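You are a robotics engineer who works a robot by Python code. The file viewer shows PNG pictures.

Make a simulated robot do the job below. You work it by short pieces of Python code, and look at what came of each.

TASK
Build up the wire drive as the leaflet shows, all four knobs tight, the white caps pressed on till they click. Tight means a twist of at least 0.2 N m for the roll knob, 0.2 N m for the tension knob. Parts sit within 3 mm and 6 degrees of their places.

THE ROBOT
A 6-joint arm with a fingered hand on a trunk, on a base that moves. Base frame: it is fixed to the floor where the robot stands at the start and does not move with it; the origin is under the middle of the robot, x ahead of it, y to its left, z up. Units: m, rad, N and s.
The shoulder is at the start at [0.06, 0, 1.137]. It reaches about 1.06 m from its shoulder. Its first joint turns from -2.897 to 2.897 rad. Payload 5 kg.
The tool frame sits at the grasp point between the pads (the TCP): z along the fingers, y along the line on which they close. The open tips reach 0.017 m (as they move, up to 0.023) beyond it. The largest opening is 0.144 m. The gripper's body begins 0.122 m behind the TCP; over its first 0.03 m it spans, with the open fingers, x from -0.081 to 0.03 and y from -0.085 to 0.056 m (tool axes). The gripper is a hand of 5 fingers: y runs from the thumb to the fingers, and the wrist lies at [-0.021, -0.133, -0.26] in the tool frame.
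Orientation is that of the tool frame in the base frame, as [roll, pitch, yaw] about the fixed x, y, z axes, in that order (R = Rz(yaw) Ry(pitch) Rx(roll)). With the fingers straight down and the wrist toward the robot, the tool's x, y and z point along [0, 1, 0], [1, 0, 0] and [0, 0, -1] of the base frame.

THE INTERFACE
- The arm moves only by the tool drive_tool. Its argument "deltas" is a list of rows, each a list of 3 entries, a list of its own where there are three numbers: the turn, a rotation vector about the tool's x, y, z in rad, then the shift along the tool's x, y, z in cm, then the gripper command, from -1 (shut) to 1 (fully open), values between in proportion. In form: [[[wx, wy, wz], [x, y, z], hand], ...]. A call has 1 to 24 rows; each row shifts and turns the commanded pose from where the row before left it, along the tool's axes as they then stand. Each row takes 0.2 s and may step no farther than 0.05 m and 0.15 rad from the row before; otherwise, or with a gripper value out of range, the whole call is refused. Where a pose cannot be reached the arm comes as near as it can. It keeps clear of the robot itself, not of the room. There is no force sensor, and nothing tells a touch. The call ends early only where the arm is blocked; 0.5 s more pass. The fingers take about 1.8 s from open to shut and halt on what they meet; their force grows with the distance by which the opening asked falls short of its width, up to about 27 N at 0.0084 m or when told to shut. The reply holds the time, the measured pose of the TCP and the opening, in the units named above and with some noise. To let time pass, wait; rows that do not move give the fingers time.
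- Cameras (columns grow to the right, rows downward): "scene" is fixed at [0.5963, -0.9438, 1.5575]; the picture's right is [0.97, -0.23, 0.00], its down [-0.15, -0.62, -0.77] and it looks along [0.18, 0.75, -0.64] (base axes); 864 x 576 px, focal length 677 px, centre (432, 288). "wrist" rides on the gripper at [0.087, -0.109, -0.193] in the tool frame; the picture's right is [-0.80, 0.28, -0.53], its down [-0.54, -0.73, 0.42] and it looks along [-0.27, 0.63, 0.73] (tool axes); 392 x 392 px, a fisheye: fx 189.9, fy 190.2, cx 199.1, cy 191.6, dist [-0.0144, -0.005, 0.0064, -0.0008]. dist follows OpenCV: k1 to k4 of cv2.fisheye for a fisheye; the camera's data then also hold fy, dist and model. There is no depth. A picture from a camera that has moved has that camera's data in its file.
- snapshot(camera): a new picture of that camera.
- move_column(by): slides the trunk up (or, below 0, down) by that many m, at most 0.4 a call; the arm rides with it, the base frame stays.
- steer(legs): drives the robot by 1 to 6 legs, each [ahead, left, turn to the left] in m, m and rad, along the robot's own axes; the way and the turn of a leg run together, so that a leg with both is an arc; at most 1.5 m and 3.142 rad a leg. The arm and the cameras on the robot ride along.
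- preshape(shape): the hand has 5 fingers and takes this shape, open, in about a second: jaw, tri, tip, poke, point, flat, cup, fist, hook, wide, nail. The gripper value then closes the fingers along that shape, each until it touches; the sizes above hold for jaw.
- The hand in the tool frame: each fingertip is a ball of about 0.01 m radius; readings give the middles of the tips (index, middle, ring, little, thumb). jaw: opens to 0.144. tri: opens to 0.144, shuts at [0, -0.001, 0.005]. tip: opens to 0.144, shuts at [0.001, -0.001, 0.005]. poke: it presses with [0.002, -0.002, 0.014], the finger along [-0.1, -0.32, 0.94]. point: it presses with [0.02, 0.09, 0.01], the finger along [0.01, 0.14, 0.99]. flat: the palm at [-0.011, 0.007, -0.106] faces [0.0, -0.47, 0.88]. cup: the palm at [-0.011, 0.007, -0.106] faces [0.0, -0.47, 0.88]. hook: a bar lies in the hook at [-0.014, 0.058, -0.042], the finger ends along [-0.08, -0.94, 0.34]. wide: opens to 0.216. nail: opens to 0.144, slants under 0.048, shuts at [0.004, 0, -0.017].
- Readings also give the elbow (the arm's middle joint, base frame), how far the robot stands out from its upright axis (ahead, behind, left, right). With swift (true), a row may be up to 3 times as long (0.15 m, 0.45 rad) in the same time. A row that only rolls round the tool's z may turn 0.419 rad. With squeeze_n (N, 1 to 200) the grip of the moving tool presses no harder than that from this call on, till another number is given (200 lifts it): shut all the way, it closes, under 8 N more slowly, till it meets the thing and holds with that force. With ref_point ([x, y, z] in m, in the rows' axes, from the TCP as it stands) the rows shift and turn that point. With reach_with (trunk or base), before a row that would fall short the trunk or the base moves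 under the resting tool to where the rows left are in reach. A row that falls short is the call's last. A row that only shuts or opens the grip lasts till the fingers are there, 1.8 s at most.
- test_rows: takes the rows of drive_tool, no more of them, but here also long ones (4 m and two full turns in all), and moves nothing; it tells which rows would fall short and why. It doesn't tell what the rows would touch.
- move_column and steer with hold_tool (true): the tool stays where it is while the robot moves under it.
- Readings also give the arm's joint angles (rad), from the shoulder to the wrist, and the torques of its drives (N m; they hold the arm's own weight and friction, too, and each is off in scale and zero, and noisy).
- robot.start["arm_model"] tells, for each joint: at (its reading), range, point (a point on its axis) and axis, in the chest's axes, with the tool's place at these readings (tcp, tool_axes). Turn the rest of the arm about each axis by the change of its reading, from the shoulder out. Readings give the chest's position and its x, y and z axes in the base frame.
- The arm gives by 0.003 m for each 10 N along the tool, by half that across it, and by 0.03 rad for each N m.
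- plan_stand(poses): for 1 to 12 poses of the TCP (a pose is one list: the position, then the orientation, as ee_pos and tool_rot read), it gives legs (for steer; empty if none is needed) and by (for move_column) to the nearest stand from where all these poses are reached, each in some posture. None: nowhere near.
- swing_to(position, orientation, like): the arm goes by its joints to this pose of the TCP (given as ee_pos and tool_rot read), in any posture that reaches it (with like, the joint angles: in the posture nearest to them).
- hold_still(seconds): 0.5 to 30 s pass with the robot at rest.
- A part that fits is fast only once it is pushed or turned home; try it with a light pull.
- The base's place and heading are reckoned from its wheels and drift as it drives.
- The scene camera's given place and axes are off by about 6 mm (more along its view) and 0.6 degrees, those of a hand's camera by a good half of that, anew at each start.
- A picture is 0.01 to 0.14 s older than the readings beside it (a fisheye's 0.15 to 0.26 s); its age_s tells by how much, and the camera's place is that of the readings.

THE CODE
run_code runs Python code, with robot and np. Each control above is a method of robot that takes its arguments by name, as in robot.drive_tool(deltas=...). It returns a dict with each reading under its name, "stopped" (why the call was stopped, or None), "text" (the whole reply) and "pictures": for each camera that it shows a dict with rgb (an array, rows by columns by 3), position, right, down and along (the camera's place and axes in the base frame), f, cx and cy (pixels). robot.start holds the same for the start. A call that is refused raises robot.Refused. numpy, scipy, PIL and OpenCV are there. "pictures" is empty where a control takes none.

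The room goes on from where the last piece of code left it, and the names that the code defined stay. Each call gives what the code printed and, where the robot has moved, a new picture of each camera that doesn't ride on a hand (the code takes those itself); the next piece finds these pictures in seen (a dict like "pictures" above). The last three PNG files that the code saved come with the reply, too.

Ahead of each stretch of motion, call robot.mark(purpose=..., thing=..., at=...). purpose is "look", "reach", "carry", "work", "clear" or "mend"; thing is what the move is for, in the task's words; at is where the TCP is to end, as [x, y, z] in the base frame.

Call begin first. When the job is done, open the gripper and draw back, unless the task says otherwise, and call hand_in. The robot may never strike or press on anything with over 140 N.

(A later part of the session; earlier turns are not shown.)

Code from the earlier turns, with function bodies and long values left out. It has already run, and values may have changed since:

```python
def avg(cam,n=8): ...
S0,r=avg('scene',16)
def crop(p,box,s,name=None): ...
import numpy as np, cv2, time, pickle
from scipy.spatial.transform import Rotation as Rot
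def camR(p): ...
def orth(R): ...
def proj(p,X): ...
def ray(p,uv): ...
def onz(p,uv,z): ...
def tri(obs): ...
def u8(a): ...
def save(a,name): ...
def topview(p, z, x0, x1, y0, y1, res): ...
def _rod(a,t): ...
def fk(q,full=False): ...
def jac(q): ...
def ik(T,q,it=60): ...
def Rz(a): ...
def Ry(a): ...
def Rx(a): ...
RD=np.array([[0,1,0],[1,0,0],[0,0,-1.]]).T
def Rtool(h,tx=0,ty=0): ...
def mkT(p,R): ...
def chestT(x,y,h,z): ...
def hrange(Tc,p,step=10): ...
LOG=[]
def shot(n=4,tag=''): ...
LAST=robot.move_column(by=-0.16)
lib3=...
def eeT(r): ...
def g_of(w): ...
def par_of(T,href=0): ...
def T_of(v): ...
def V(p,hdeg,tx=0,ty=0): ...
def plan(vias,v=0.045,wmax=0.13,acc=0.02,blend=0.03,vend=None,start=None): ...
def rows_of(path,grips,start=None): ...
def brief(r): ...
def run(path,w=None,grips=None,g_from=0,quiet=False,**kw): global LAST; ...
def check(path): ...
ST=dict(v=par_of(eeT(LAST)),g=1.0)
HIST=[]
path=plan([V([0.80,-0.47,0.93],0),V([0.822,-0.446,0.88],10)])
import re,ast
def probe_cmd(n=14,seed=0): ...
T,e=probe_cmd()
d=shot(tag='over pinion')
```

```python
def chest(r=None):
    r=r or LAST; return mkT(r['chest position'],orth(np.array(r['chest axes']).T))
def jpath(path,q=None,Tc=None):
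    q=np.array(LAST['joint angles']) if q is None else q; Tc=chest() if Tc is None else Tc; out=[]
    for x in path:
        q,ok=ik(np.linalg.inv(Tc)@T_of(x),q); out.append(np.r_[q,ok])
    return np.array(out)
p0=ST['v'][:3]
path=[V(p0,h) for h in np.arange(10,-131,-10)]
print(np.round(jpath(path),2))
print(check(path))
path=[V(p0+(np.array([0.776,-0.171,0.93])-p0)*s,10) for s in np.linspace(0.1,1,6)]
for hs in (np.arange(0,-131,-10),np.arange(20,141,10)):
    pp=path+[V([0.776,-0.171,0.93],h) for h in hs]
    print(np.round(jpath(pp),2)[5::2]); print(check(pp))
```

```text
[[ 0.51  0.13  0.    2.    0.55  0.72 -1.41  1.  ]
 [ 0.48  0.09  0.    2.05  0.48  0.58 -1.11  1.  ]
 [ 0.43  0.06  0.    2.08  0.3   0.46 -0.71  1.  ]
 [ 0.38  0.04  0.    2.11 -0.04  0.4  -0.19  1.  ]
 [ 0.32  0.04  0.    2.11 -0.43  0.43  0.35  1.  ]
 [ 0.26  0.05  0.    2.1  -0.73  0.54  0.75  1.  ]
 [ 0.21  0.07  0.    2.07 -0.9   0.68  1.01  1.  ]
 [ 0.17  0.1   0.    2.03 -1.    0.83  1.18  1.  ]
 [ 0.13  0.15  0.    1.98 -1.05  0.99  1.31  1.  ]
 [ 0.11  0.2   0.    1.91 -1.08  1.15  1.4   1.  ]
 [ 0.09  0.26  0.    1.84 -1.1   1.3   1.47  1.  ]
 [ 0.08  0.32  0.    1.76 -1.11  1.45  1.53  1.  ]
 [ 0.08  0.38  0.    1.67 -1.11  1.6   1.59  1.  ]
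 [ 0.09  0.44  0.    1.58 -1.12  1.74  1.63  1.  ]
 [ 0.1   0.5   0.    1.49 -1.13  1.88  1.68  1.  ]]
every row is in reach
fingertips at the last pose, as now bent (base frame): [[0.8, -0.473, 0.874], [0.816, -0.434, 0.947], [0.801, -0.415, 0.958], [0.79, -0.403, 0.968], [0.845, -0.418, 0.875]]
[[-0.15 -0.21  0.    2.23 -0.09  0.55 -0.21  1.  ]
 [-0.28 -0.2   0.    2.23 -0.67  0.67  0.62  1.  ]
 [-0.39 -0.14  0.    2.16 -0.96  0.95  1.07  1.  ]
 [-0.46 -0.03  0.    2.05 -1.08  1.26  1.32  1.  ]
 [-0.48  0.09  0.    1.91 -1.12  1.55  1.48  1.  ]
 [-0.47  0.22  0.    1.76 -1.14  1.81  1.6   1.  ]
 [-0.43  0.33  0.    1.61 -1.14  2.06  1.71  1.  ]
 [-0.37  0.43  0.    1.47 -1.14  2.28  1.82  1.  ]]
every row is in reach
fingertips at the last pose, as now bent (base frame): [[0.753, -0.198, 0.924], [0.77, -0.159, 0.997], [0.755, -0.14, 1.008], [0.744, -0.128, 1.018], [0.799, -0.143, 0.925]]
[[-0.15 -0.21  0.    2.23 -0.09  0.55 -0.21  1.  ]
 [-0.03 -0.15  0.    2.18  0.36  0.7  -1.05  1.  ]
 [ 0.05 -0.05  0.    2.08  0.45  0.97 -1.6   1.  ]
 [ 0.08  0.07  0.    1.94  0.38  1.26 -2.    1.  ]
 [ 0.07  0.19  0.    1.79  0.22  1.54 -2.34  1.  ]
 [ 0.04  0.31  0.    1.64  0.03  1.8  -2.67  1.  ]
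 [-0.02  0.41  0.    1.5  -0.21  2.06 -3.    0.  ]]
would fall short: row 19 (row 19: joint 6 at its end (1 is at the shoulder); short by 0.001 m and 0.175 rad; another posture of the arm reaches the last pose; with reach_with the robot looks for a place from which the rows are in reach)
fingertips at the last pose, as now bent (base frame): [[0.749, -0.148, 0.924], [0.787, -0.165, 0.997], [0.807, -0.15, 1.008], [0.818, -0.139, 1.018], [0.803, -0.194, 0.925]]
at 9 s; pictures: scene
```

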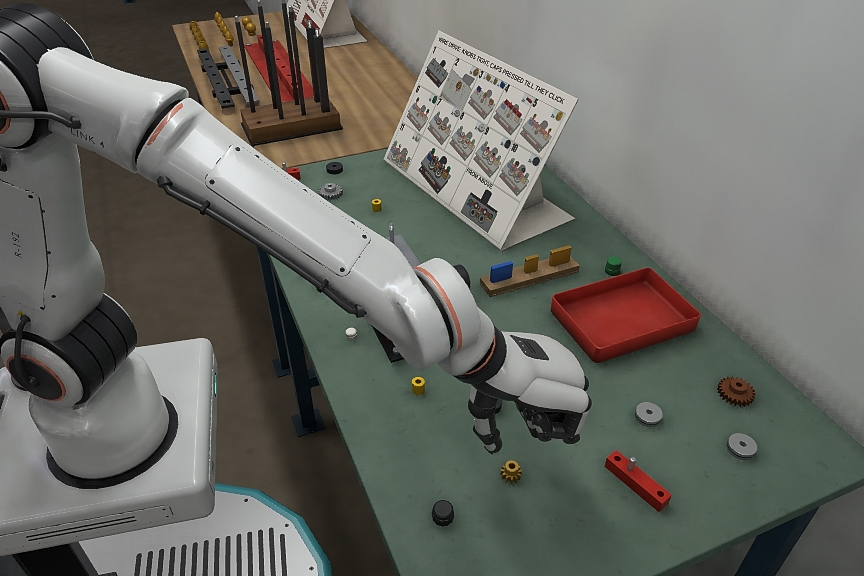

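```python
lib4=r'''
# primitives: ('c',name,cx,cy,z0,z1,r,holes) ; ('b',name,cx,cy,z0,z1,lx,ly,yaw,holes) ; holes=[(x,y,r)] or [(x,y,lx,ly)] drawn on the top ; ('k',name,a,b,r) capsule as spheres
class View:
    def __init__(s,p,box,ss=4,sig=None,mask=None):
        H,W=p['rgb'].shape[:2]
        x0,y0,x1,y1=[int(round(v)) for v in box]; x0=max(x0,0);y0=max(y0,0);x1=min(x1,W);y1=min(y1,H)
        s.box=(x0,y0,x1,y1); s.w=x1-x0; s.h=y1-y0; s.ss=ss; s.p=p
        s.fish=p.get('model')=='fisheye'
        s.sig=sig or (SIGW if s.fish else SIGS)
        rs=np.random.RandomState(1)
        u=x0-0.5+(np.arange(s.w*ss)+0.5)/ss; v=y0-0.5+(np.arange(s.h*ss)+0.5)/ss
        U,Vv=np.meshgrid(u,v); U=U+rs.uniform(-.5,.5,U.shape)/ss; Vv=Vv+rs.uniform(-.5,.5,U.shape)/ss
        pc=dict(p); pc.update(right=np.array([1.,0,0]),down=np.array([0,1.,0]),along=np.array([0,0,1.]),position=np.zeros(3)); s.pc=pc
        s.d=ray(pc,np.stack([U,Vv],-1)).astype(np.float32)
        iy,ix=np.mgrid[0:s.h*ss,0:s.w*ss]; s.pix=((iy//ss)*s.w+ix//ss)
        s.img=p['rgb'][y0:y1,x0:x1].astype(np.float32)
        s.wt=np.ones((s.h,s.w),np.float32)
        if s.fish:
            yy,xx=np.mgrid[y0:y1,x0:x1]; s.wt*=(np.hypot(xx-p['cx'],yy-p['cy'])<200)
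        if mask is not None: s.wt*=mask[y0:y1,x0:x1]
        s.rw=np.ones_like(s.wt)
    def cast(s,objs):
        # objs: list of (prims, T object->camera)
        sh=s.d.shape[:2]; tb=np.full(sh,9.,np.float32); fid=np.zeros(sh,np.int16); A=np.zeros(sh,np.float32); B=np.zeros(sh,np.float32)
        names={'bg':0}; kinds=['bg']
        def F(n,k):
            if n not in names: names[n]=len(kinds); kinds.append(k)
            return names[n]
        for prims,T in objs:
            R=T[:3,:3]; o=-R.T@T[:3,3]; D=s.d@R.astype(np.float32)
            for pr in prims:
                if pr[0]=='k':
                    _,nm,a,b,r=pr; a=np.array(a);b=np.array(b); lo=np.minimum(a,b)-r; hi=np.maximum(a,b)+r
                    C=np.array([[x,y,z] for x in(lo[0],hi[0]) for y in(lo[1],hi[1]) for z in(lo[2],hi[2])])
                else:
                    cx,cy,z0,z1=pr[2:6]
                    if pr[0]=='c': ex=ey=pr[6]; yaw=0; holes=pr[7] if len(pr)>7 else []
                    else: ex,ey,yaw=pr[6]/2,pr[7]/2,pr[8]; holes=pr[9] if len(pr)>9 else []
                    cs,sn=np.cos(yaw),np.sin(yaw)
                    gx=(-ex,0,ex) if ex>0.03 else (-ex,ex); gy=(-ey,0,ey) if ey>0.03 else (-ey,ey)
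                    C=np.array([[cx+cs*x-sn*y,cy+sn*x+cs*y,z] for x in gx for y in gy for z in(z0,z1)])
                uv=proj(s.pc,C@R.T+T[:3,3]); m=1.5
                a0=int(max((uv[:,0].min()-m-s.box[0]+.5)*s.ss,0)); a1=int(min((uv[:,0].max()+m-s.box[0]+.5)*s.ss,sh[1]))
                b0=int(max((uv[:,1].min()-m-s.box[1]+.5)*s.ss,0)); b1=int(min((uv[:,1].max()+m-s.box[1]+.5)*s.ss,sh[0]))
                nm=pr[1]
                if pr[0]=='k': fs=F(nm,'flat')
                else:
                    ft=F(nm+'.t','top' if max(ex,ey)>0.03 else 'flat')
                    if pr[0]=='c': fs=F(nm+'.s','pin' if nm[0]=='_' else 'side')
                    elif nm[0]=='*': fs=F(nm+'.s','side')
                    else: fs4=[F(nm+'.%d'%i,'flat') for i in range(4)]
                    fh=[F(nm+'.h%d'%i,'flat') for i in range(len(holes))]
                if a1<=a0 or b1<=b0: continue
                sl=(slice(b0,b1),slice(a0,a1)); d=D[sl]; dx,dy,dz=d[...,0],d[...,1],d[...,2]
                if pr[0]=='k':
                    ab=b-a; L=np.linalg.norm(ab); e=ab/max(L,1e-9); w0=a-o
                    de=d@e.astype(np.float32); dw=d@w0.astype(np.float32)
                    k=np.clip((de*dw-w0@e)/np.maximum(1-de*de,1e-6),0,L)
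                    tt=dw+k*de; d2=(w0@w0+2*k*(w0@e)+k*k)-tt*tt
                    t=tt-np.sqrt(np.maximum(r*r-d2,0)); ok=(d2<r*r)&(t<tb[sl])
                    tb[sl][ok]=t[ok]; fid[sl][ok]=fs; continue
                ox,oy=float(o[0]-cx),float(o[1]-cy); dz=np.where(np.abs(dz)<1e-6,-1e-6,dz)
                ta=(z1-float(o[2]))/dz; tc=(z0-float(o[2]))/dz; tz0=np.minimum(ta,tc); tz1=np.maximum(ta,tc)
                if pr[0]=='c':
                    aa=dx*dx+dy*dy+1e-12; bb=(ox*dx+oy*dy)/aa; cr=(ox*dy-oy*dx); disc=(ex*ex-cr*cr/aa)/aa
                    sq=np.sqrt(np.maximum(disc,0)); t0=-bb-sq; t1=-bb+sq
                    t=np.maximum(t0,tz0); ok=(disc>0)&(t<np.minimum(t1,tz1))&(t<tb[sl])
                    top=(tz0>=t0)[ok]; t=t[ok]; px=ox+t*dx[ok]; py=oy+t*dy[ok]
                    f=np.where(top,ft,fs); fa=px/ex; fb=py/ex
                else:
                    cs=float(cs);sn=float(sn)
                    ox,oy=cs*ox+sn*oy,-sn*ox+cs*oy; dx,dy=cs*dx+sn*dy,-sn*dx+cs*dy
                    dx=np.where(np.abs(dx)<1e-6,1e-6,dx); dy=np.where(np.abs(dy)<1e-6,1e-6,dy)
                    xa=(-ex-ox)/dx; xb=(ex-ox)/dx; ya=(-ey-oy)/dy; yb=(ey-oy)/dy
                    tx=np.minimum(xa,xb); ty=np.minimum(ya,yb); t=np.maximum(np.maximum(tx,ty),tz0)
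                    ok=(t<np.minimum(np.minimum(np.maximum(xa,xb),np.maximum(ya,yb)),tz1))&(t<tb[sl])
                    t=t[ok]; top=tz0[ok]>=t; isx=tx[ok]>=t; px=ox+t*dx[ok]; py=oy+t*dy[ok]
                    k=np.where(isx,np.where(px>0,0,2),np.where(py>0,1,3))
                    if nm[0]=='*': f=np.where(top,ft,fs); fa=np.cos(yaw+k*np.pi/2); fb=np.sin(yaw+k*np.pi/2)
                    else: f=np.where(top,ft,np.array(fs4)[k]); fa=px/ex; fb=py/ey
                for h,k in zip(holes,fh):
                    ins=((px-h[0])**2+(py-h[1])**2<h[2]**2) if len(h)==3 else ((np.abs(px-h[0])<h[2]/2)&(np.abs(py-h[1])<h[3]/2))
                    f=np.where(top&ins,k,f)
                tb[sl][ok]=t; fid[sl][ok]=f; A[sl][ok]=fa; B[sl][ok]=fb
        return fid,A,B,kinds,names
    def basis(s,objs):
        fid,A,B,kinds,names=s.cast(objs); n=s.w*s.h; K=len(kinds); idx=(fid.astype(np.int64)*n+s.pix).ravel()
        def acc(w=None): return (np.bincount(idx,None if w is None else w.ravel(),K*n)/s.ss**2).reshape(K,s.h,s.w).astype(np.float32)
        C=acc(); CA=acc(A); CB=acc(B); out=[]; lam=[]
        if 'pin' in kinds or 'top' in kinds: C2=acc(A*A-B*B); C3=acc(2*A*B)
        yy,xx=np.mgrid[0:s.h,0:s.w].astype(np.float32); xx=xx/s.w*2-1; yy=yy/s.h*2-1
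        for i,k in enumerate(kinds):
            if k=='bg':
                ao=cv2.GaussianBlur(1-C[0],(0,0),2.5); sh=np.roll(ao,1,0)
                out+=[C[0],C[0]*xx,C[0]*yy,C[0]*ao,C[0]*xx*xx,C[0]*yy*yy,C[0]*xx*yy,C[0]*ao*xx,C[0]*ao*yy]; lam+=[1e-4]+[.05]*8
            else:
                out.append(C[i]); lam.append(1e-3)
                if k in('side','pin','top'): out+=[CA[i],CB[i]]; lam+=[.3,.3]
                if k in('pin','top'): out+=[C2[i],C3[i]]; lam+=[.3,.3]
        Bm=np.stack([cv2.GaussianBlur(o,(0,0),s.sig,borderType=cv2.BORDER_REPLICATE) for o in out],-1).reshape(n,-1)
        s.cov=1-C[0]; s.C=C; s.names=names
        return Bm,np.array(lam)
    def resid(s,objs):
        Bm,lam=s.basis(objs); w=(s.wt*s.rw).ravel(); Y=s.img.reshape(-1,3); Bw=(Bm*w[:,None]).astype(np.float64)
        c=np.linalg.solve(Bw.T@Bm+np.diag(lam),Bw.T@Y); s.fit=(Bm@c).reshape(s.h,s.w,3); s.res=s.img-s.fit
        return (s.res*np.sqrt(s.wt*s.rw)[...,None]).ravel()
    def reweight(s,c=14): s.rw=(1/(1+(s.res**2).mean(-1)/c**2)).astype(np.float32)
    def near(s,objs,px=4):
        s.basis(objs); k=cv2.getStructuringElement(cv2.MORPH_ELLIPSE,(2*px+1,2*px+1)); s.wt=s.wt*cv2.dilate((s.cov>0.2).astype(np.uint8),k)
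    def show(s,z=6):
        a=np.hstack([s.img,s.fit*(0.5+0.5*(s.wt[...,None]>0)),128+2*s.res*(s.wt[...,None]>0)]).astype(np.float32)
        return u8(cv2.resize(a,None,fx=z,fy=z,interpolation=cv2.INTER_CUBIC))
SIGW=1.0; SIGS=0.4
def camT(p): return mkT(p['position'],orth(camR(p)))
def withT(p,T):
    q=dict(p); q.update(position=T[:3,3].copy(),right=T[:3,0].copy(),down=T[:3,1].copy(),along=T[:3,2].copy()); return q
def dT(x): return mkT(x[:3],Rot.from_rotvec(x[3:6]).as_matrix())
def gn(f,x0,step,prior=None,views=(),it=6,noise=8.,verbose=False,xp=None):
    x=np.array(x0,float); step=np.broadcast_to(np.array(step,float),x.shape); xp=x.copy() if xp is None else np.array(xp,float)
    pw=np.zeros(len(x)) if prior is None else 1/np.broadcast_to(np.array(prior,float),x.shape)**2
    for k in range(it):
        r=f(x)
        if k>=1:
            for v in views: v.reweight()
            r=f(x)
        J=np.stack([(f(x+e*s)-f(x-e*s))/(2*s) for e,s in zip(np.eye(len(x)),step)],1)/noise; r=r/noise
        H=J.T@J+np.diag(pw+1e-3/step**2); dx=-np.linalg.solve(H,J.T@r+pw*(x-xp)); m=np.abs(dx/step).max()
        if m>8: dx*=8/m
        x+=dx
        if verbose: print(k,(r**2).mean()**.5*noise,x)
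        if k>=2 and m<0.15: break
    r=f(x); return x,np.linalg.inv(H),float(np.sqrt((r**2).sum()/max(1,3*sum(v.wt.sum() for v in views))))
def bbox(p,prims,T,m=6):
    pts=[]
    for pr in prims:
        if pr[0]=='k': continue
        e=(pr[6],pr[6],0) if pr[0]=='c' else (pr[6]/2,pr[7]/2,pr[8]); cs,sn=np.cos(e[2]),np.sin(e[2])
        xy=[(e[0]*np.cos(a),e[0]*np.sin(a)) for a in np.arange(8)*np.pi/4] if pr[0]=='c' else [(cs*x-sn*y,sn*x+cs*y) for x in(-e[0],0,e[0]) for y in(-e[1],0,e[1])]
        pts+=[[pr[2]+x,pr[3]+y,z] for x,y in xy for z in pr[4:6]]
    uv=proj(p,np.array(pts)@T[:3,:3].T+T[:3,3]); return (*(uv.min(0)-m),*(uv.max(0)+m+1))
def mosaic(ims,W=1500):
    rows=[];cur=[];w=0
    for a in ims:
        if cur and w+a.shape[1]>W: rows.append(cur);cur=[];w=0
        cur.append(a); w+=a.shape[1]+4
    rows.append(cur); Wm=max(sum(a.shape[1]+4 for a in r) for r in rows); out=np.zeros((sum(max(a.shape[0] for a in r)+4 for r in rows),Wm,3),np.uint8); y=0
    for r in rows:
        x=0
        for a in r: out[y:y+a.shape[0],x:x+a.shape[1]]=a; x+=a.shape[1]+4
        y+=max(a.shape[0] for a in r)+4
    return out
mm=1e-3
def m_gear(n,rr,rt,tw,h,rh,hh,hole):
    P=[('c','body',0,0,0,h*mm,rr*mm),('c','hub',0,0,h*mm,hh*mm,rh*mm,[(0,0,hole*mm)])]
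    for i in range(n):
        a=2*np.pi*i/n; c=(rr-1+rt)/2*mm; P.append(('b','*body',c*np.cos(a),c*np.sin(a),0,h*mm,(rt-rr+1)*mm,tw*mm,a))
    return P
def m_ring(r,h,hole): return [('c','ring',0,0,0,h*mm,r*mm,[(0,0,hole*mm)])]
def m_knob(r1,h1,r2,h2): return [('c','k1',0,0,0,h1*mm,r1*mm),('c','k2',0,0,h1*mm,h2*mm,r2*mm)]
def m_lever(L,w,h,sp,hole,px,pr,ph): return [('b','lev',0,0,0,h*mm,L*mm,w*mm,0,[(-sp/2*mm,0,hole*mm),(sp/2*mm,0,hole*mm)]),('c','_lpin',px*mm,0,h*mm,ph*mm,pr*mm)]
'''
open('lib4.py','w').write(lib4); exec(lib4)
ZT=0.795
SH={'pinion':(m_gear,[12,10.5,14.5,2.6,9,9,18,4.7]),'bgear':(m_gear,[24,24,28,2.6,9,12,17,4.7]),'gear':(m_gear,[22,22,26,2.6,9,12,17,4.7]),
'broll':(m_ring,[19,12,4.7]),'roll':(m_ring,[20,9,4.7]),'yel':(m_ring,[10,20,4.7]),'bknob':(m_knob,[14,10,12,20]),'gknob':(m_knob,[14,10,12,22]),'cap':(m_knob,[9,8,8,12]),
'lever':(m_lever,[86,20,16,69,5,-14,4,34])}
OB={'pinion':['pinion',0.822,-0.446,0],'bg1':['bgear',0.932,-0.362,0],'bg2':['bgear',1.19,-0.392,0],'brollR':['broll',0.8285,-0.327,0],'brollL':['broll',0.691,0.40,0],'rollA':['roll',1.045,-0.399,0],'rollB':['roll',1.144,-0.48,0],
'yelR':['yel',0.735,-0.274,0],'yelL':['yel',0.757,0.228,0],'bknobR':['bknob',0.719,-0.486,0],'bknobL':['bknob',0.623,0.0,0],'gknobR':['gknob',1.14,-0.07,0],'capR':['cap',0.6535,-0.138,0],'capL':['cap',0.592,0.046,0],
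'gearA':['gear',0.595,0.148,0],'gearB':['gear',0.671,0.309,0],'leverR':['lever',0.975,-0.50,np.arctan2(-0.0623,0.0293)],'leverL':['lever',0.57,0.393,np.pi+0.025]}
def prims(sh,par=None): return SH[sh][0](*(SH[sh][1] if par is None else par))
def obT(k): o=OB[k]; return mkT([o[1],o[2],ZT],Rz(o[3]))
t=time.time(); ims=[]
Tci=np.linalg.inv(camT(S0))
for k,o in OB.items():
    sh=o[0]; v=View(S0,bbox(S0,prims(sh),obT(k),7)); par=np.array(SH[sh][1],float); isg=SH[sh][0] is m_gear
    def f(x): return v.resid([(prims(sh),Tci@mkT([x[0],x[1],ZT],Rz(x[2])))])
    x=[o[1],o[2],o[3]]
    x,_,e=gn(f,x,[5e-4,5e-4,0.02],[.01,.01,0.2 if sh=='lever' else 1e-3],[v],it=5)
    if isg:
        ph=np.arange(8)/8*2*np.pi/par[0]; x[2]=ph[np.argmin([(f([x[0],x[1],a])**2).sum() for a in ph])]; f(x)
    o[1:]=list(x); print(k,x,round(e,1)); ims.append(v.show(3))
print(time.time()-t); save(mosaic(ims),'a.png')
```

```text
pinion [ 0.8208 -0.4473  0.    ] 5.6
bg1 [ 0.9327 -0.3607  0.    ] 5.5
bg2 [ 1.1905 -0.3912  0.    ] 5.4
brollR [ 0.8268 -0.3274 -0.    ] 4.2
brollL [ 0.6907  0.4053 -0.    ] 6.1
rollA [ 1.0444 -0.3986 -0.    ] 4.9
rollB [ 1.1426 -0.4801  0.    ] 4.9
yelR [ 0.7329 -0.2755  0.    ] 4.8
yelL [ 0.7553  0.2254 -0.    ] 4.4
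bknobR [ 0.7178 -0.4872 -0.    ] 4.7
bknobL [0.6213 0.0003 0.    ] 4.8
gknobR [ 1.1389 -0.074   0.    ] 6.2
capR [ 0.6521 -0.1371  0.    ] 4.6
capL [0.5908 0.0464 0.    ] 5.0
gearA [0.595  0.1497 0.    ] 6.1
gearB [0.6706 0.3096 0.    ] 5.4
leverR [ 0.976  -0.499  -1.1234] 4.6
leverL [0.5685 0.3952 3.148 ] 7.1
3.1431756019592285
at 9 s; pictures: a.png
```

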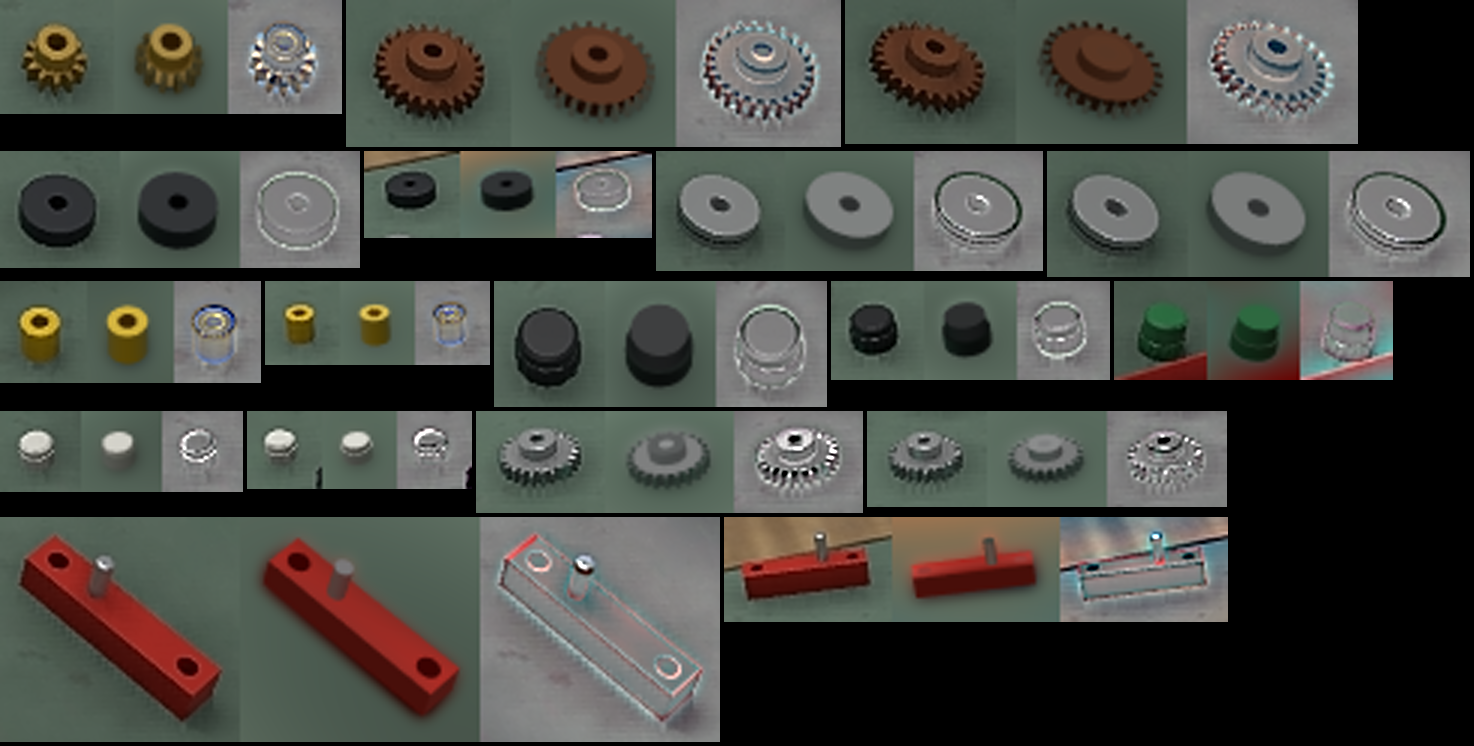

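```python
lib4=lib4.replace("Bm=np.stack([cv2.GaussianBlur(o,(0,0),s.sig,borderType=cv2.BORDER_REPLICATE) for o in out],-1).reshape(n,-1)",
"Kp=KW if s.fish else KS; Bm=np.stack([cv2.filter2D(o,-1,Kp,borderType=cv2.BORDER_REPLICATE) for o in out],-1).reshape(n,-1)")
lib4=lib4.replace("SIGW=1.0; SIGS=0.4","""SIGW=1.0; SIGS=0.4
def psf(s1,a,s2):
    g=lambda s:(lambda k:np.outer(k,k))(cv2.getGaussianKernel(9,s).ravel())
    return ((1+a)*g(s1)-a*g(s2)).astype(np.float32)
""")
lib4=lib4.replace("ao=cv2.GaussianBlur(1-C[0],(0,0),2.5)","ao=cv2.GaussianBlur(1-C[0],(0,0),4.0)")
exec(lib4); KS=psf(0.3,0.5,1.2); KW=psf(1.0,0,2)
def fitshape(k,p,free,it=6,psffit=False,Tci=None,mask=None,ss=4):
    o=OB[k]; sh=o[0]; v=View(p,bbox(p,prims(sh),obT(k),6),mask=mask,ss=ss); par=np.array(SH[sh][1],float); Tci=np.linalg.inv(camT(p)); n=len(free)
    v.near([(prims(sh),Tci@obT(k))],5)
    def f(x):
        global KS,KW
        q=list(par); 
        for i,j in enumerate(free): q[j]=x[3+i]
        if SH[sh][0] is m_gear: q[0]=int(q[0])
        if psffit:
            if v.fish: KW=psf(*x[-3:])
            else: KS=psf(*x[-3:])
        return v.resid([(prims(sh,q),Tci@mkT([x[0],x[1],ZT],Rz(x[2])))])
    x=list(o[1:4])+[par[j] for j in free]; st=[4e-4,4e-4,0.01]+[0.4]*n; pr=[.01,.01,0.3]+[3]*n
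    if psffit: x+=list(psffit); st+=[.03,.05,.05]; pr+=[.3,1,.5]
    x,C,e=gn(f,x,st,pr,[v],it=it)
    return x,e,v
x,e,v=fitshape('leverR',S0,[0,1,2,3,4,5,6,7],it=10,psffit=(0.35,0.5,1.2)); print(x,e)
ims=[v.show(5)]
for k in ('bknobR','gknobR','capR','rollA','pinion','gearA'):
    b=np.array(bbox(S0,prims(OB[k][0]),obT(k),4)).round().astype(int); ims.append(crop(S0,b,12))
save(mosaic(ims),'a.png')
```

```text
[  0.9744  -0.5003  -1.1249  88.3755  20.066   19.002   68.6849   4.248  -13.5168   3.853   39.5875   0.3317  -0.1389   2.9401] 5.247451831614182
at 9 s; pictures: a.png
```

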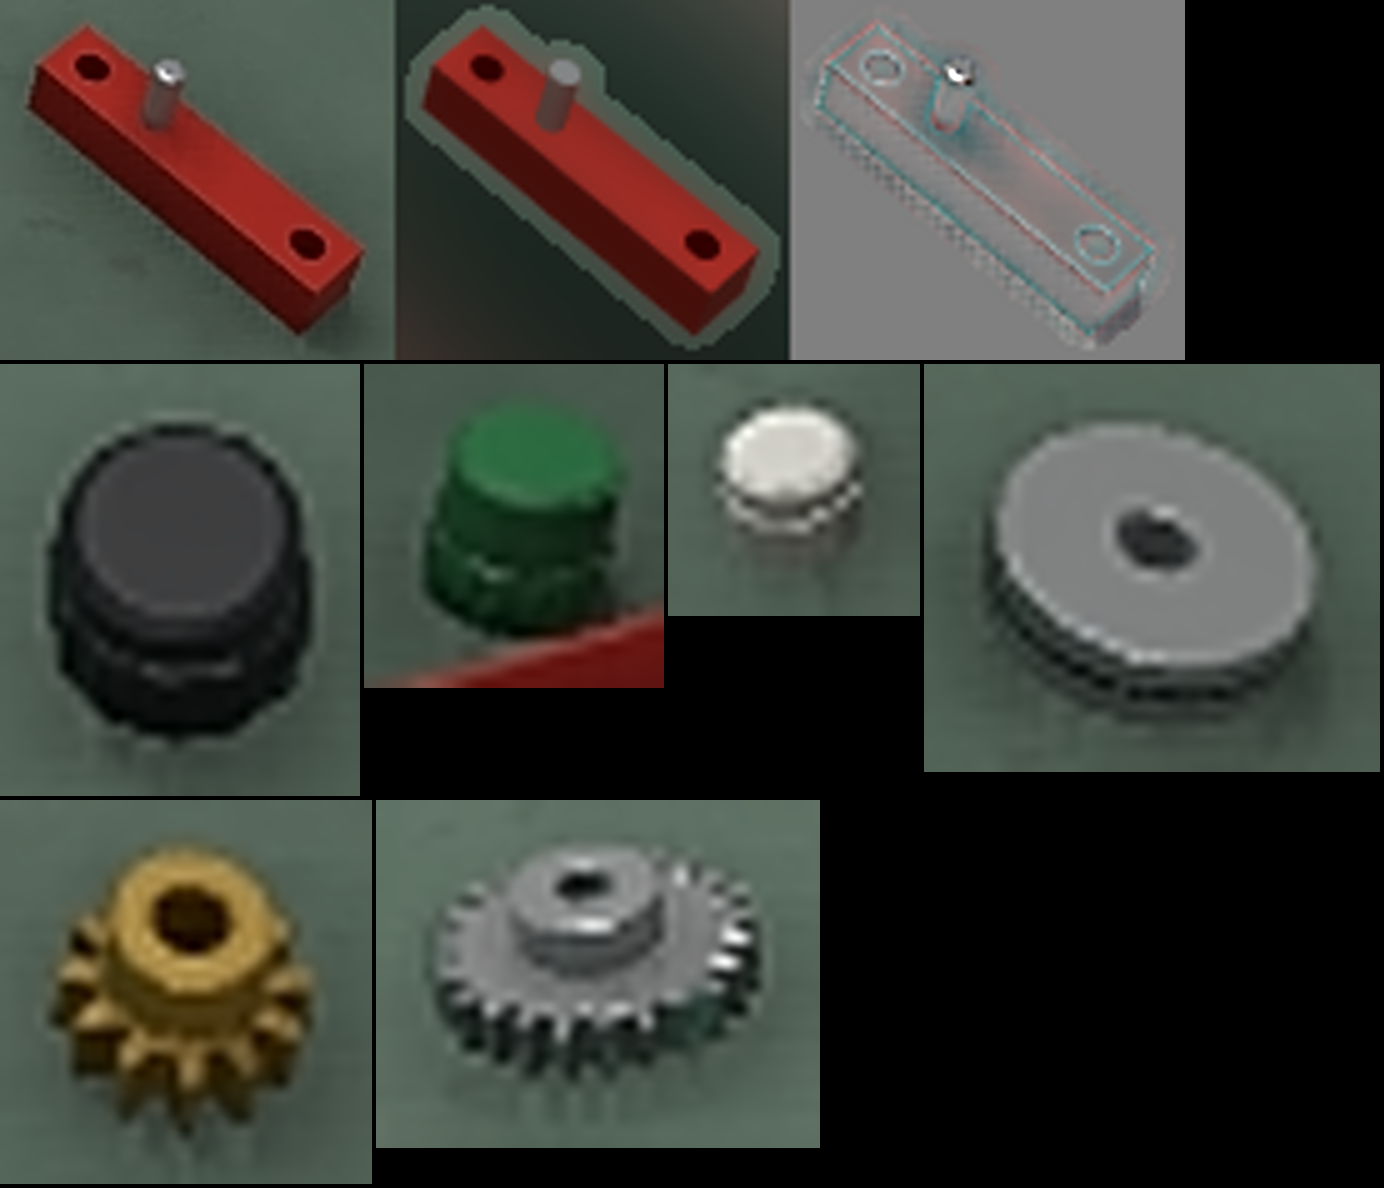

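```python
old=lib4[lib4.index("        Kp=KW if s.fish"):lib4.index("    def reweight")]
new='''        s.cov=1-C[0]; s.C=C; s.names=names
        return out,np.array(lam)
    def resid(s,objs):
        out,lam=s.basis(objs); n=s.w*s.h; w=(s.wt*s.rw).ravel(); Y=s.img.reshape(-1,3)@YCC.T; fit=np.zeros_like(Y)
        for Kp,ch in zip(KW if s.fish else KS,([0],[1,2])):
            Bm=np.stack([cv2.filter2D(o,-1,Kp,borderType=cv2.BORDER_REPLICATE).ravel() for o in out],0); Bw=Bm*w
            c=np.linalg.solve((Bw@Bm.T).astype(np.float64)+np.diag(lam),Bw@Y[:,ch]); fit[:,ch]=Bm.T@c
        s.fit=(fit@YCCI.T).reshape(s.h,s.w,3); s.res=s.img-s.fit
        return ((Y-fit)*np.array([1.5,1.5,1.5],np.float32)*np.sqrt(w)[:,None]).ravel()
'''
lib4=lib4.replace(old,new)
lib4=lib4.replace("SIGW=1.0;","YCC=np.array([[.299,.587,.114],[-.1687,-.3313,.5],[.5,-.4187,-.0813]],np.float32); YCCI=np.linalg.inv(YCC)\ndef psf2(s1,a,s2,sc): return (psf(s1,a,s2),psf(sc,0,2))\nSIGW=1.0;")
exec(lib4); KS=psf2(0.35,0.5,1.0,0.8); KW=psf2(1.0,0,2,1.2)
def fitshape(k,p,free,it=6,psffit=False,mask=None,ss=4):
    o=OB[k]; sh=o[0]; v=View(p,bbox(p,prims(sh),obT(k),6),mask=mask,ss=ss); par=np.array(SH[sh][1],float); Tci=np.linalg.inv(camT(p)); n=len(free)
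    v.near([(prims(sh),Tci@obT(k))],5)
    def f(x):
        global KS,KW
        q=list(par)
        for i,j in enumerate(free): q[j]=x[3+i]
        if SH[sh][0] is m_gear: q[0]=int(q[0])
        if psffit:
            if v.fish: KW=psf2(x[-3],x[-2],1.5,x[-1])
            else: KS=psf2(x[-3],x[-2],1.0,x[-1])
        return v.resid([(prims(sh,q),Tci@mkT([x[0],x[1],ZT],Rz(x[2])))])
    x=list(o[1:4])+[par[j] for j in free]; st=[4e-4,4e-4,0.01]+[0.4]*n; pr=[.01,.01,0.3]+[3]*n
    if psffit: x+=list(psffit); st+=[.03,.05,.05]; pr+=[.3,1,.5]
    x,C,e=gn(f,x,st,pr,[v],it=it)
    return x,e,v
ims=[]
SH['lever']=(m_lever,[88,20,19,69,4.5,-13.5,4,39])
x,e,v=fitshape('leverR',S0,[0,1,2,3,4,5,6,7],it=10,psffit=(0.4,0.5,0.8)); print(x,e); ims.append(v.show(4))
x,e,v=fitshape('yelR',S0,[0,1,2],it=10,psffit=(0.4,0.5,0.8)); print(x,e); ims.append(v.show(4))
x,e,v=fitshape('brollR',S0,[0,1,2],it=10,psffit=(0.4,0.5,0.8)); print(x,e); ims.append(v.show(4))
Wp=LOG[-1]['W']
x,e,v=fitshape('brollR',Wp,[0,1,2],it=12,psffit=(1,0.0,1.2)); print(x,e); ims.append(v.show(4))
x,e,v=fitshape('yelR',Wp,[0,1,2],it=12,psffit=(1,0.0,1.2)); print(x,e); ims.append(v.show(4))
save(mosaic(ims),'a.png')
```

```text
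[  0.9744  -0.5002  -1.1255  88.4501  20.1233  18.9149  68.7529   4.2651 -13.542    3.8906  39.5816   0.2738   0.668    0.9892] 3.628977060317993
[ 0.7327 -0.275  -0.      9.5161 19.1808  4.2625  0.1378  0.455   0.9891] 4.096705913543701
[ 0.8268 -0.3271 -0.     18.469  10.9095  4.4278  0.3133  0.7386  0.9771] 2.4727187156677246
[ 0.8272 -0.3256  0.     19.4527  8.1596  4.4371  1.026   1.0849  1.438 ] 1.9915363788604736
[ 0.7297 -0.2738  0.0247  8.8913 17.3953  7.6154  1.2182  4.1628  1.2155] 5.28204345703125
at 9 s; pictures: a.png
```

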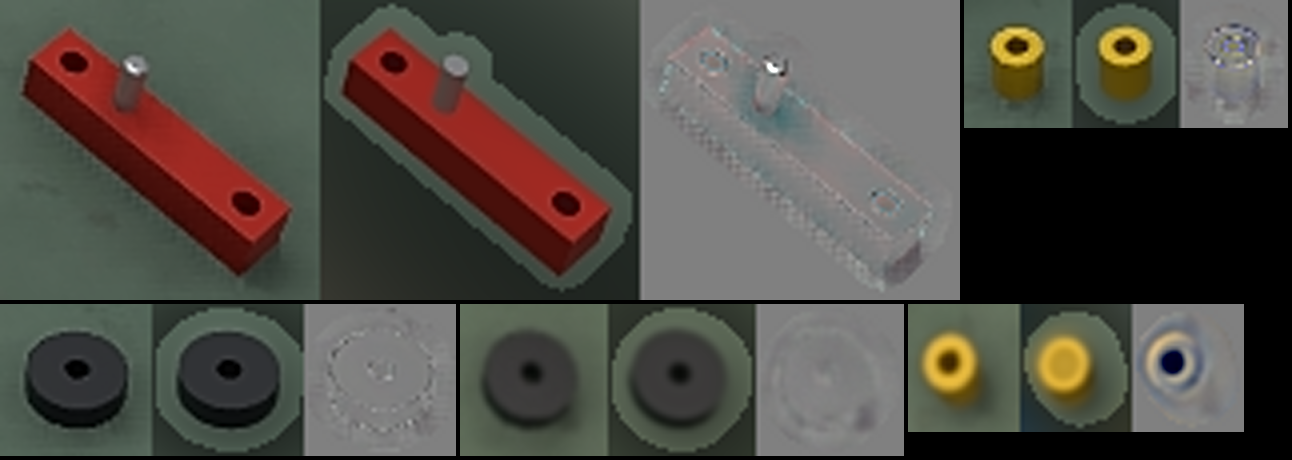

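```python
KS=psf2(0.3,0.68,1.0,0.99); KW=psf2(0.9,0,1.5,1.3)
t=time.time(); ims=[]
def setshape(k,free,x):
    OB[k][1:4]=list(x[:3]); par=SH[OB[k][0]][1]
    for i,j in enumerate(free): par[j]=float(x[3+i])
def bestphase(k,p,ns):
    o=OB[k]; sh=o[0]; v=View(p,bbox(p,prims(sh),obT(k),6)); Tci=np.linalg.inv(camT(p)); out=[]
    for n in ns:
        q=list(SH[sh][1]); q[0]=n
        for a in np.arange(8)/8*2*np.pi/n: out.append(((v.resid([(prims(sh,q),Tci@mkT([o[1],o[2],ZT],Rz(a)))])**2).mean(),n,a))
    out.sort(); return out
SH['pinion'][1][:]=[12,10.5,14.5,2.2,10,9,20,4.4]; SH['gear'][1][:]=[22,21,25,2.4,10,11.5,19,4.4]; SH['bgear'][1][:]=[24,23.5,27.5,2.4,10,11.5,19,4.4]
for k,ns in (('pinion',range(10,15)),('bg1',range(22,30)),('gearA',range(19,27))):
    for rep in range(2):
        b=bestphase(k,S0,ns); SH[OB[k][0]][1][0]=b[0][1]; OB[k][3]=b[0][2]
        fr=[1,2,3,4,5,6,7]; x,e,v=fitshape(k,S0,fr,it=6); setshape(k,fr,x)
    print(k,np.round(b[:3],2).tolist(),x,e); ims.append(v.show(4))
SH['cap'][1][:]=[8.5,9,8,13]
for k,fr in (('leverR',range(8)),('yelR',range(3)),('brollR',range(3)),('rollA',range(3)),('bknobR',range(4)),('bknobL',range(4)),('capR',range(4)),('capL',range(4))):
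    fr=list(fr); x,e,v=fitshape(k,S0,fr,it=8); print(k,x,round(e,1)); ims.append(v.show(4))
    if k[-1]!='L': setshape(k,fr,x)
print(time.time()-t); save(mosaic(ims),'a.png')
```

```text
Traceback (most recent call last):
  File "code18", line 17, in <module>
    fr=[1,2,3,4,5,6,7]; x,e,v=fitshape(k,S0,fr,it=6); setshape(k,fr,x)
                              ~~~~~~~~^^^^^^^^^^^^^^
  File "code17", line 30, in fitshape
    x,C,e=gn(f,x,st,pr,[v],it=it)
          ~~^^^^^^^^^^^^^^^^^^^^^
  File "code17", line 27, in f
    return v.resid([(prims(sh,q),Tci@mkT([x[0],x[1],ZT],Rz(x[2])))])
                     ~~~~~^^^^^^
  File "code15", line 171, in prims
    def prims(sh,par=None): return SH[sh][0](*(SH[sh][1] if par is None else par))
                                   ~~~~~~~~~^^^^^^^^^^^^^^^^^^^^^^^^^^^^^^^^^^^^^^
TypeError: 'numpy.float64' object cannot be interpreted as an integer
at 9 s; pictures: none, as the robot has not moved
```

```python
lib4=lib4.replace("def m_gear(n,rr,rt,tw,h,rh,hh,hole):\n","def m_gear(n,rr,rt,tw,h,rh,hh,hole):\n    n=int(n)\n"); exec(lib4)
for k in list(SH): SH[k]=(globals()[SH[k][0].__name__],SH[k][1])
t=time.time(); ims=[]
for k,ns in (('pinion',range(10,15)),('bg1',range(22,30)),('gearA',range(19,27))):
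    for rep in range(2):
        b=bestphase(k,S0,ns); SH[OB[k][0]][1][0]=b[0][1]; OB[k][3]=b[0][2]
        fr=[1,2,3,4,5,6,7]; x,e,v=fitshape(k,S0,fr,it=6); setshape(k,fr,x)
    print(k,np.round(b[:3],2).tolist(),x,e); ims.append(v.show(4))
SH['cap'][1][:]=[8.5,9,8,13]
for k,fr in (('leverR',range(8)),('yelR',range(3)),('brollR',range(3)),('rollA',range(3)),('bknobR',range(4)),('bknobL',range(4)),('capR',range(4)),('capL',range(4))):
    fr=list(fr); x,e,v=fitshape(k,S0,fr,it=8); print(k,x,round(e,1)); ims.append(v.show(4))
    if k[-1]!='L': setshape(k,fr,x)
print(time.time()-t); save(mosaic(ims),'a.png')
```

```text
pinion [[68.96, 13.0, 0.06], [82.3, 12.0, 0.26], [84.33, 13.0, 0.12]] [ 0.8204 -0.4479  0.0716 10.6128 13.6482  2.6888 10.0787  8.8425 18.4358  4.4723] 4.93526554107666
bg1 [[33.66, 24.0, 0.0], [35.0, 24.0, 0.03], [72.84, 23.0, 0.1]] [ 0.9322 -0.3608  0.0144 21.7866 25.5108  2.4711  9.9537 11.8631 19.4217  4.3469] 4.0434770584106445
gearA [[117.79, 23.0, 0.07], [133.78, 22.0, 0.14], [149.06, 22.0, 0.11]] [ 0.5952  0.1507  0.0682 21.8512 25.2489  1.9202  9.9239 12.0739 20.5217  4.2232] 5.115975379943848
leverR [  0.9744  -0.5002  -1.1255  88.4619  20.1379  18.9082  68.7561   4.2761 -13.5373   3.882   39.5495] 3.6
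yelR [ 0.7327 -0.275   0.      9.4981 19.1939  4.2442] 4.1
brollR [ 0.8268 -0.3272 -0.     18.4639 10.9661  4.4268] 2.5
rollA [ 1.0439 -0.3989  0.0001 18.6528  8.7169  4.372 ] 3.9
bknobR [ 0.7177 -0.4874 -0.0001 13.5923 10.419  11.4085 18.799 ] 4.0
bknobL [ 0.6214  0.002  -0.0094 13.7304 10.3933 12.4548 16.7341] 3.8
capR [ 0.6516 -0.136   0.      8.9957 10.573   7.7564 12.0211] 3.9
capL [ 0.5902  0.0459  0.003   8.9584 12.508   8.1209 13.8984] 4.2
19.949889183044434
at 9 s; pictures: a.png
```

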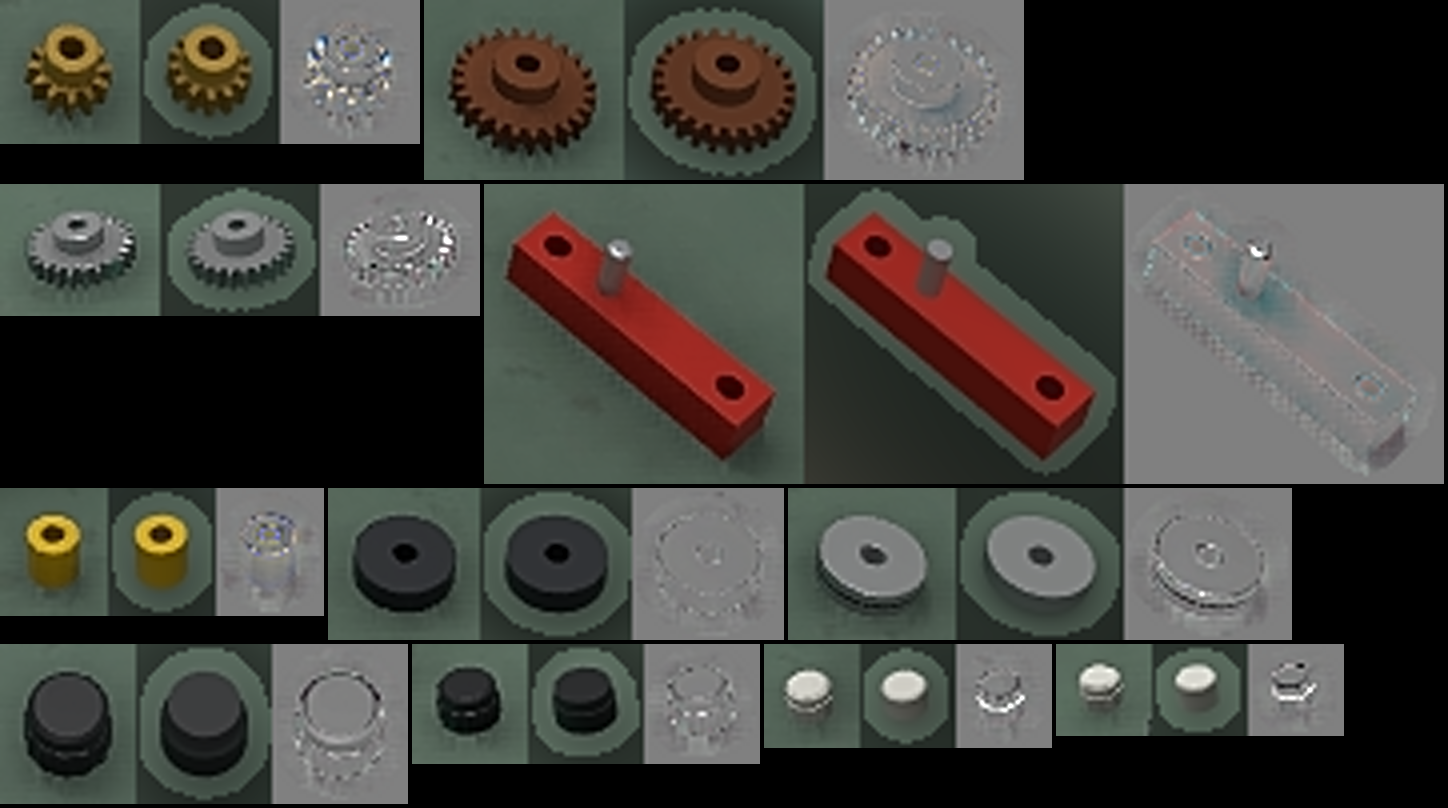

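```python
def cp(u,v): return (240+(u+.5)/4-.5,140+(v+.5)/4-.5)
ZP=0.866
C=np.array([onz(S0,cp(*q),ZP) for q in [(416,433),(641,379),(859,695),(603,771)]]); c=C.mean(0)
yv=(C[0]+C[1]-C[2]-C[3]); a=np.arctan2(yv[1],yv[0])-np.pi/2; print(c,np.degrees(a)); TA=mkT(c,Rz(a))
loc=lambda X:(np.linalg.inv(TA)@np.r_[X,1])[:3]*1000
print([loc(x) for x in C])
for k,(b,t_) in {'studL':((609,429),(605,340)),'shaftL':((562,512),(560,435)),'cen':((594,562),(593,530)),'shaftR':((626,618),(625,541)),'pivL':((666,517),(665,486)),'pivR':((697,561),(696,530)),'studR':((763,664),(762,573))}.items():
    X=onz(S0,cp(*b),ZP); hs=np.arange(0,0.06,0.0002); h=hs[np.argmin([np.linalg.norm(proj(S0,X+[0,0,z])-cp(*t_)) for z in hs])]
    print(k,loc(X),h)
for k,q in {'slotL':(570,442),'slotR':(716,674),'sR1':(691,651),'sR2':(711,647),'sR3':(741,697),'sR4':(720,702),'sC_BR':(656,561),'sC_BL':(641,539)}.items(): print(k,loc(onz(S0,cp(*q),ZP)))
for k,q in {'footFR':(607,884),'footBR':(883,798),'footFL':(431,556)}.items(): print(k,loc(onz(S0,cp(*q),0.799)))
crop(S0,(335,215,480,365),9,'a.png');
```

```text
[ 0.736  -0.0946  0.866 ] 10.036493638113248
[array([-51.9061, 115.278 ,  -0.    ]), array([ 51.9061, 114.5111,   0.    ]), array([  52.5104, -114.4972,   -0.    ]), array([ -52.5104, -115.2919,   -0.    ])]
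studL [25.6124 85.0214 -0.    ] 0.046400000000000004
shaftL [-13.0099  38.0761  -0.    ] 0.0396
cen [-12.3697   1.7904  -0.    ] 0.0166
shaftR [-13.0837 -36.3449  -0.    ] 0.039
pivL [25.451  17.8098 -0.    ] 0.0162
pivR [ 26.3084 -14.1896  -0.    ] 0.0162
studR [ 25.8452 -83.3219  -0.    ] 0.0456
slotL [ 6.8764 82.8072 -0.    ]
slotR [  6.8351 -81.5252  -0.    ]
sR1 [  3.0632 -65.0867   0.    ]
sR2 [ 11.1482 -65.968   -0.    ]
sR3 [ 10.5329 -97.6412  -0.    ]
sR4 [  2.051  -97.1015  -0.    ]
sC_BR [11.0024 -7.5872 -0.    ]
sC_BL [10.6125  8.2366 -0.    ]
footFR [ -51.0134 -108.2734  -67.    ]
footBR [  68.0469 -107.2727  -67.    ]
footFL [-51.3016 113.4802 -67.    ]
at 9 s; pictures: a.png
```

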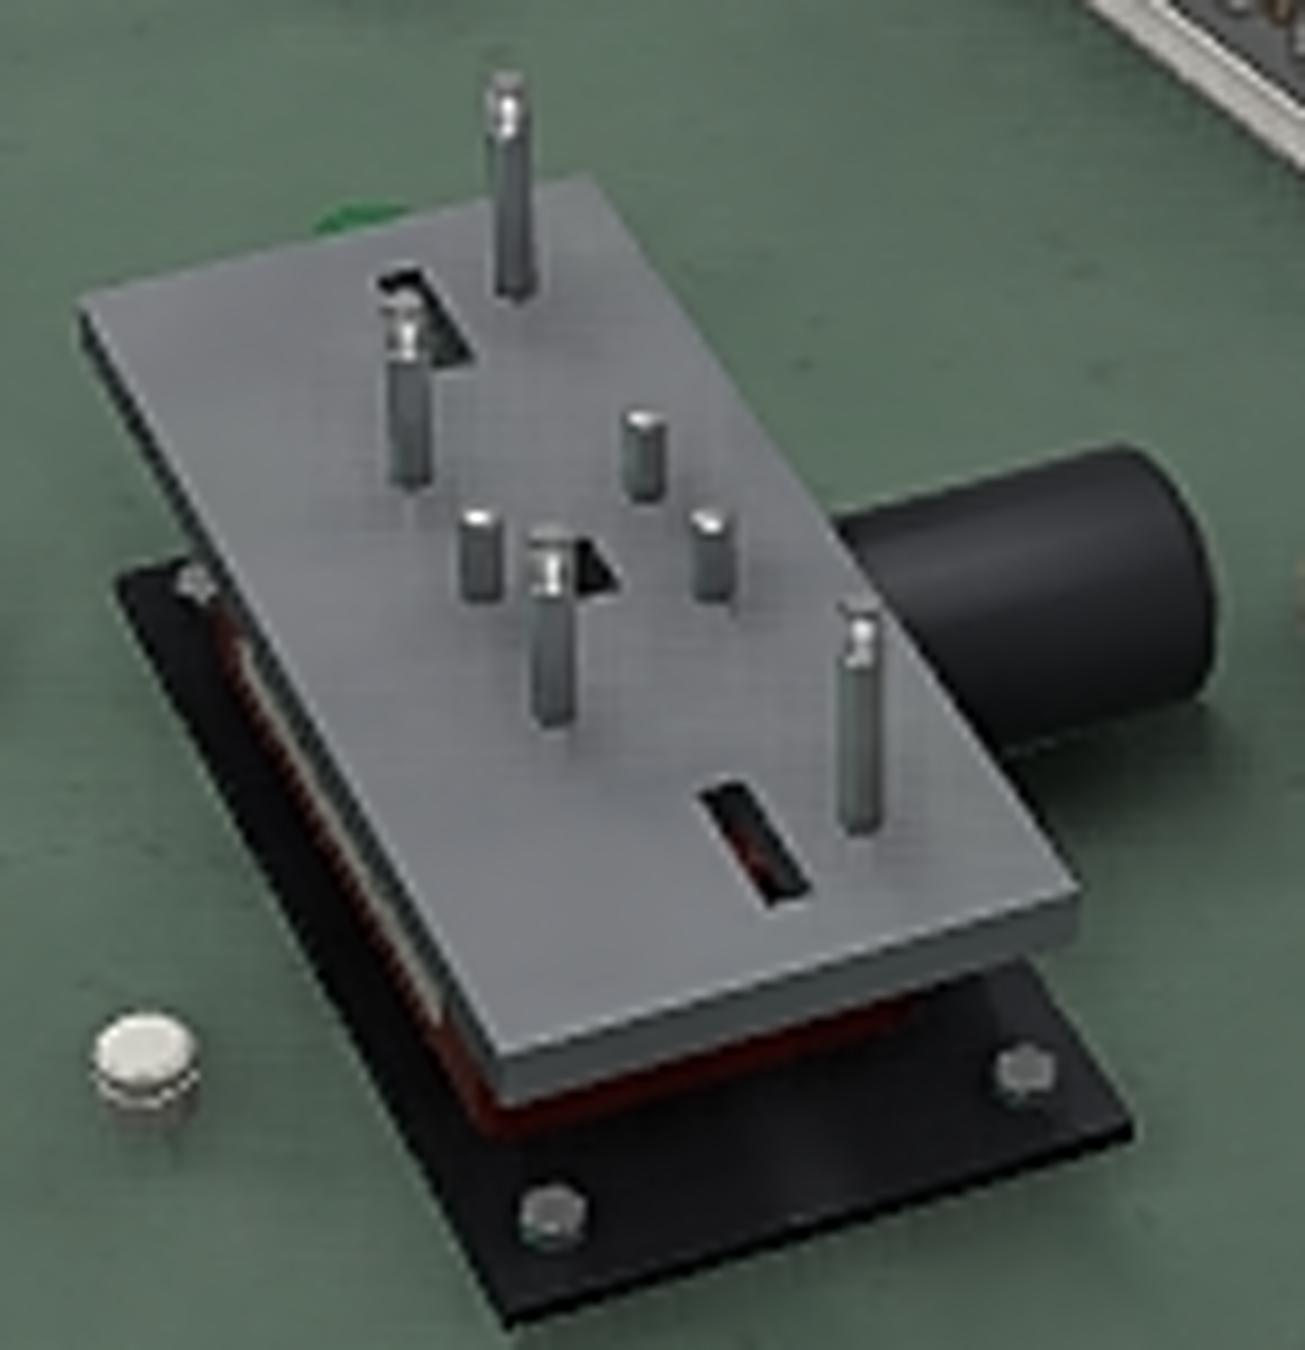

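```python
lib5=r'''
def m_gear(n,rr,rt,tw,h,rh,hh,hole):
    n=int(n); P=[('c','body',0,0,0,h*mm,rr*mm),('c','hub',0,0,h*mm,hh*mm,rh*mm,[(0,0,hole*mm)])]
    for i in range(n):
        a=2*np.pi*i/n
        for r0,r1,w in ((rr-1,(rr+rt)/2+.4,tw*1.2),((rr+rt)/2+.4,rt,tw*0.75)):
            c=(r0+r1)/2*mm; P.append(('b','*body',c*np.cos(a),c*np.sin(a),0,h*mm,(r1-r0)*mm,w*mm,a))
    return P
AP=dict(W=104.5,L=230,th=12,xs=-13,ys=37,hs=39.5,hc=16.5,xp=26,yp=16,hp=16.5,yt=84.5,ht=46,r=4,xg=7,yg=82,gw=8.5,gl=32,gc=16,rt=3.7,lt=9,zf=67,xf=8,Wf=119,Lf=222)
def m_asm(A=None,pins=('c','sL','sR','pL','pR','tL','tR')):
    a={k:v*mm for k,v in (A or AP).items()}
    P=[('b','plate',0,0,-a['th'],0,a['W'],a['L'],0,[(a['xg'],a['yg'],a['gw'],a['gl']),(a['xg'],-a['yg'],a['gw'],a['gl']),(a['xg'],0,a['gw'],a['gc'])])]
    P+=[('b','foot',a['xf'],0,-a['zf']-.004,-a['zf'],a['Wf'],a['Lf'],0),('b','house',0.003,0,-a['zf'],-a['th'],0.085,0.16,0)]
    for k,(x,y,h,thr) in pinlist(A).items():
        if k not in pins: continue
        if thr: P+=[('c','_'+k,x,y,0,h-a['lt'],a['r']),('c','_t'+k,x,y,h-a['lt'],h,a['rt'])]
        else: P+=[('c','_'+k,x,y,0,h,a['r'])]
    return P
def pinlist(A=None):
    a={k:v*mm for k,v in (A or AP).items()}
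    return {'c':(a['xs'],0,a['hc'],0),'sL':(a['xs'],a['ys'],a['hs'],1),'sR':(a['xs'],-a['ys'],a['hs'],1),'pL':(a['xp'],a['yp'],a['hp'],0),'pR':(a['xp'],-a['yp'],a['hp'],0),'tL':(a['xp'],a['yt'],a['ht'],1),'tR':(a['xp'],-a['yt'],a['ht'],1)}
'''
open('lib4.py','w').write(lib4); open('lib5.py','w').write(lib5); exec(lib5)
for k in list(SH): SH[k]=(globals()[SH[k][0].__name__],SH[k][1])
t=time.time()
def plate_mask(v,Tc,P=None,px=3):
    P=[q for q in (P or m_asm()) if q[1] not in('foot','house')]; v.near([(P,Tc)],px)
Tci=np.linalg.inv(camT(S0)); v=View(S0,bbox(S0,m_asm()[:1]+m_asm()[3:],TA,5),ss=3); plate_mask(v,Tci@TA)
keys=['W','L','th','xs','ys','hs','hc','xp','yp','hp','yt','ht','r','xg','yg','gw','gl','gc','rt','lt']
def f(x):
    A=dict(AP); A.update(zip(keys,x[3:])); return v.resid([(m_asm(A),Tci@mkT([x[0],x[1],ZP],Rz(x[2])))])
x,C,e=gn(f,[TA[0,3],TA[1,3],a]+[AP[k] for k in keys],[4e-4,4e-4,.004]+[.4]*len(keys),[.01,.01,.1]+[3]*len(keys),[v],it=6)
print(x[:3],np.degrees(x[2]),dict(zip(keys,np.round(x[3:],2).tolist())),e,time.time()-t)
AP.update(zip(keys,x[3:].tolist())); TA=mkT([x[0],x[1],ZP],Rz(x[2]))
save(v.show(4),'a.png')
```

```text
[ 0.7361 -0.0938  0.174 ] 9.969550402622927 {'W': 105.67, 'L': 230.59, 'th': 11.82, 'xs': -12.81, 'ys': 36.81, 'hs': 40.71, 'hc': 18.0, 'xp': 25.49, 'yp': 16.1, 'hp': 17.57, 'yt': 84.29, 'ht': 48.14, 'r': 4.11, 'xg': 6.44, 'yg': 82.28, 'gw': 8.53, 'gl': 32.03, 'gc': 16.07, 'rt': 3.44, 'lt': 10.69} 4.8664021492004395 26.039271354675293
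at 9 s; pictures: a.png
```

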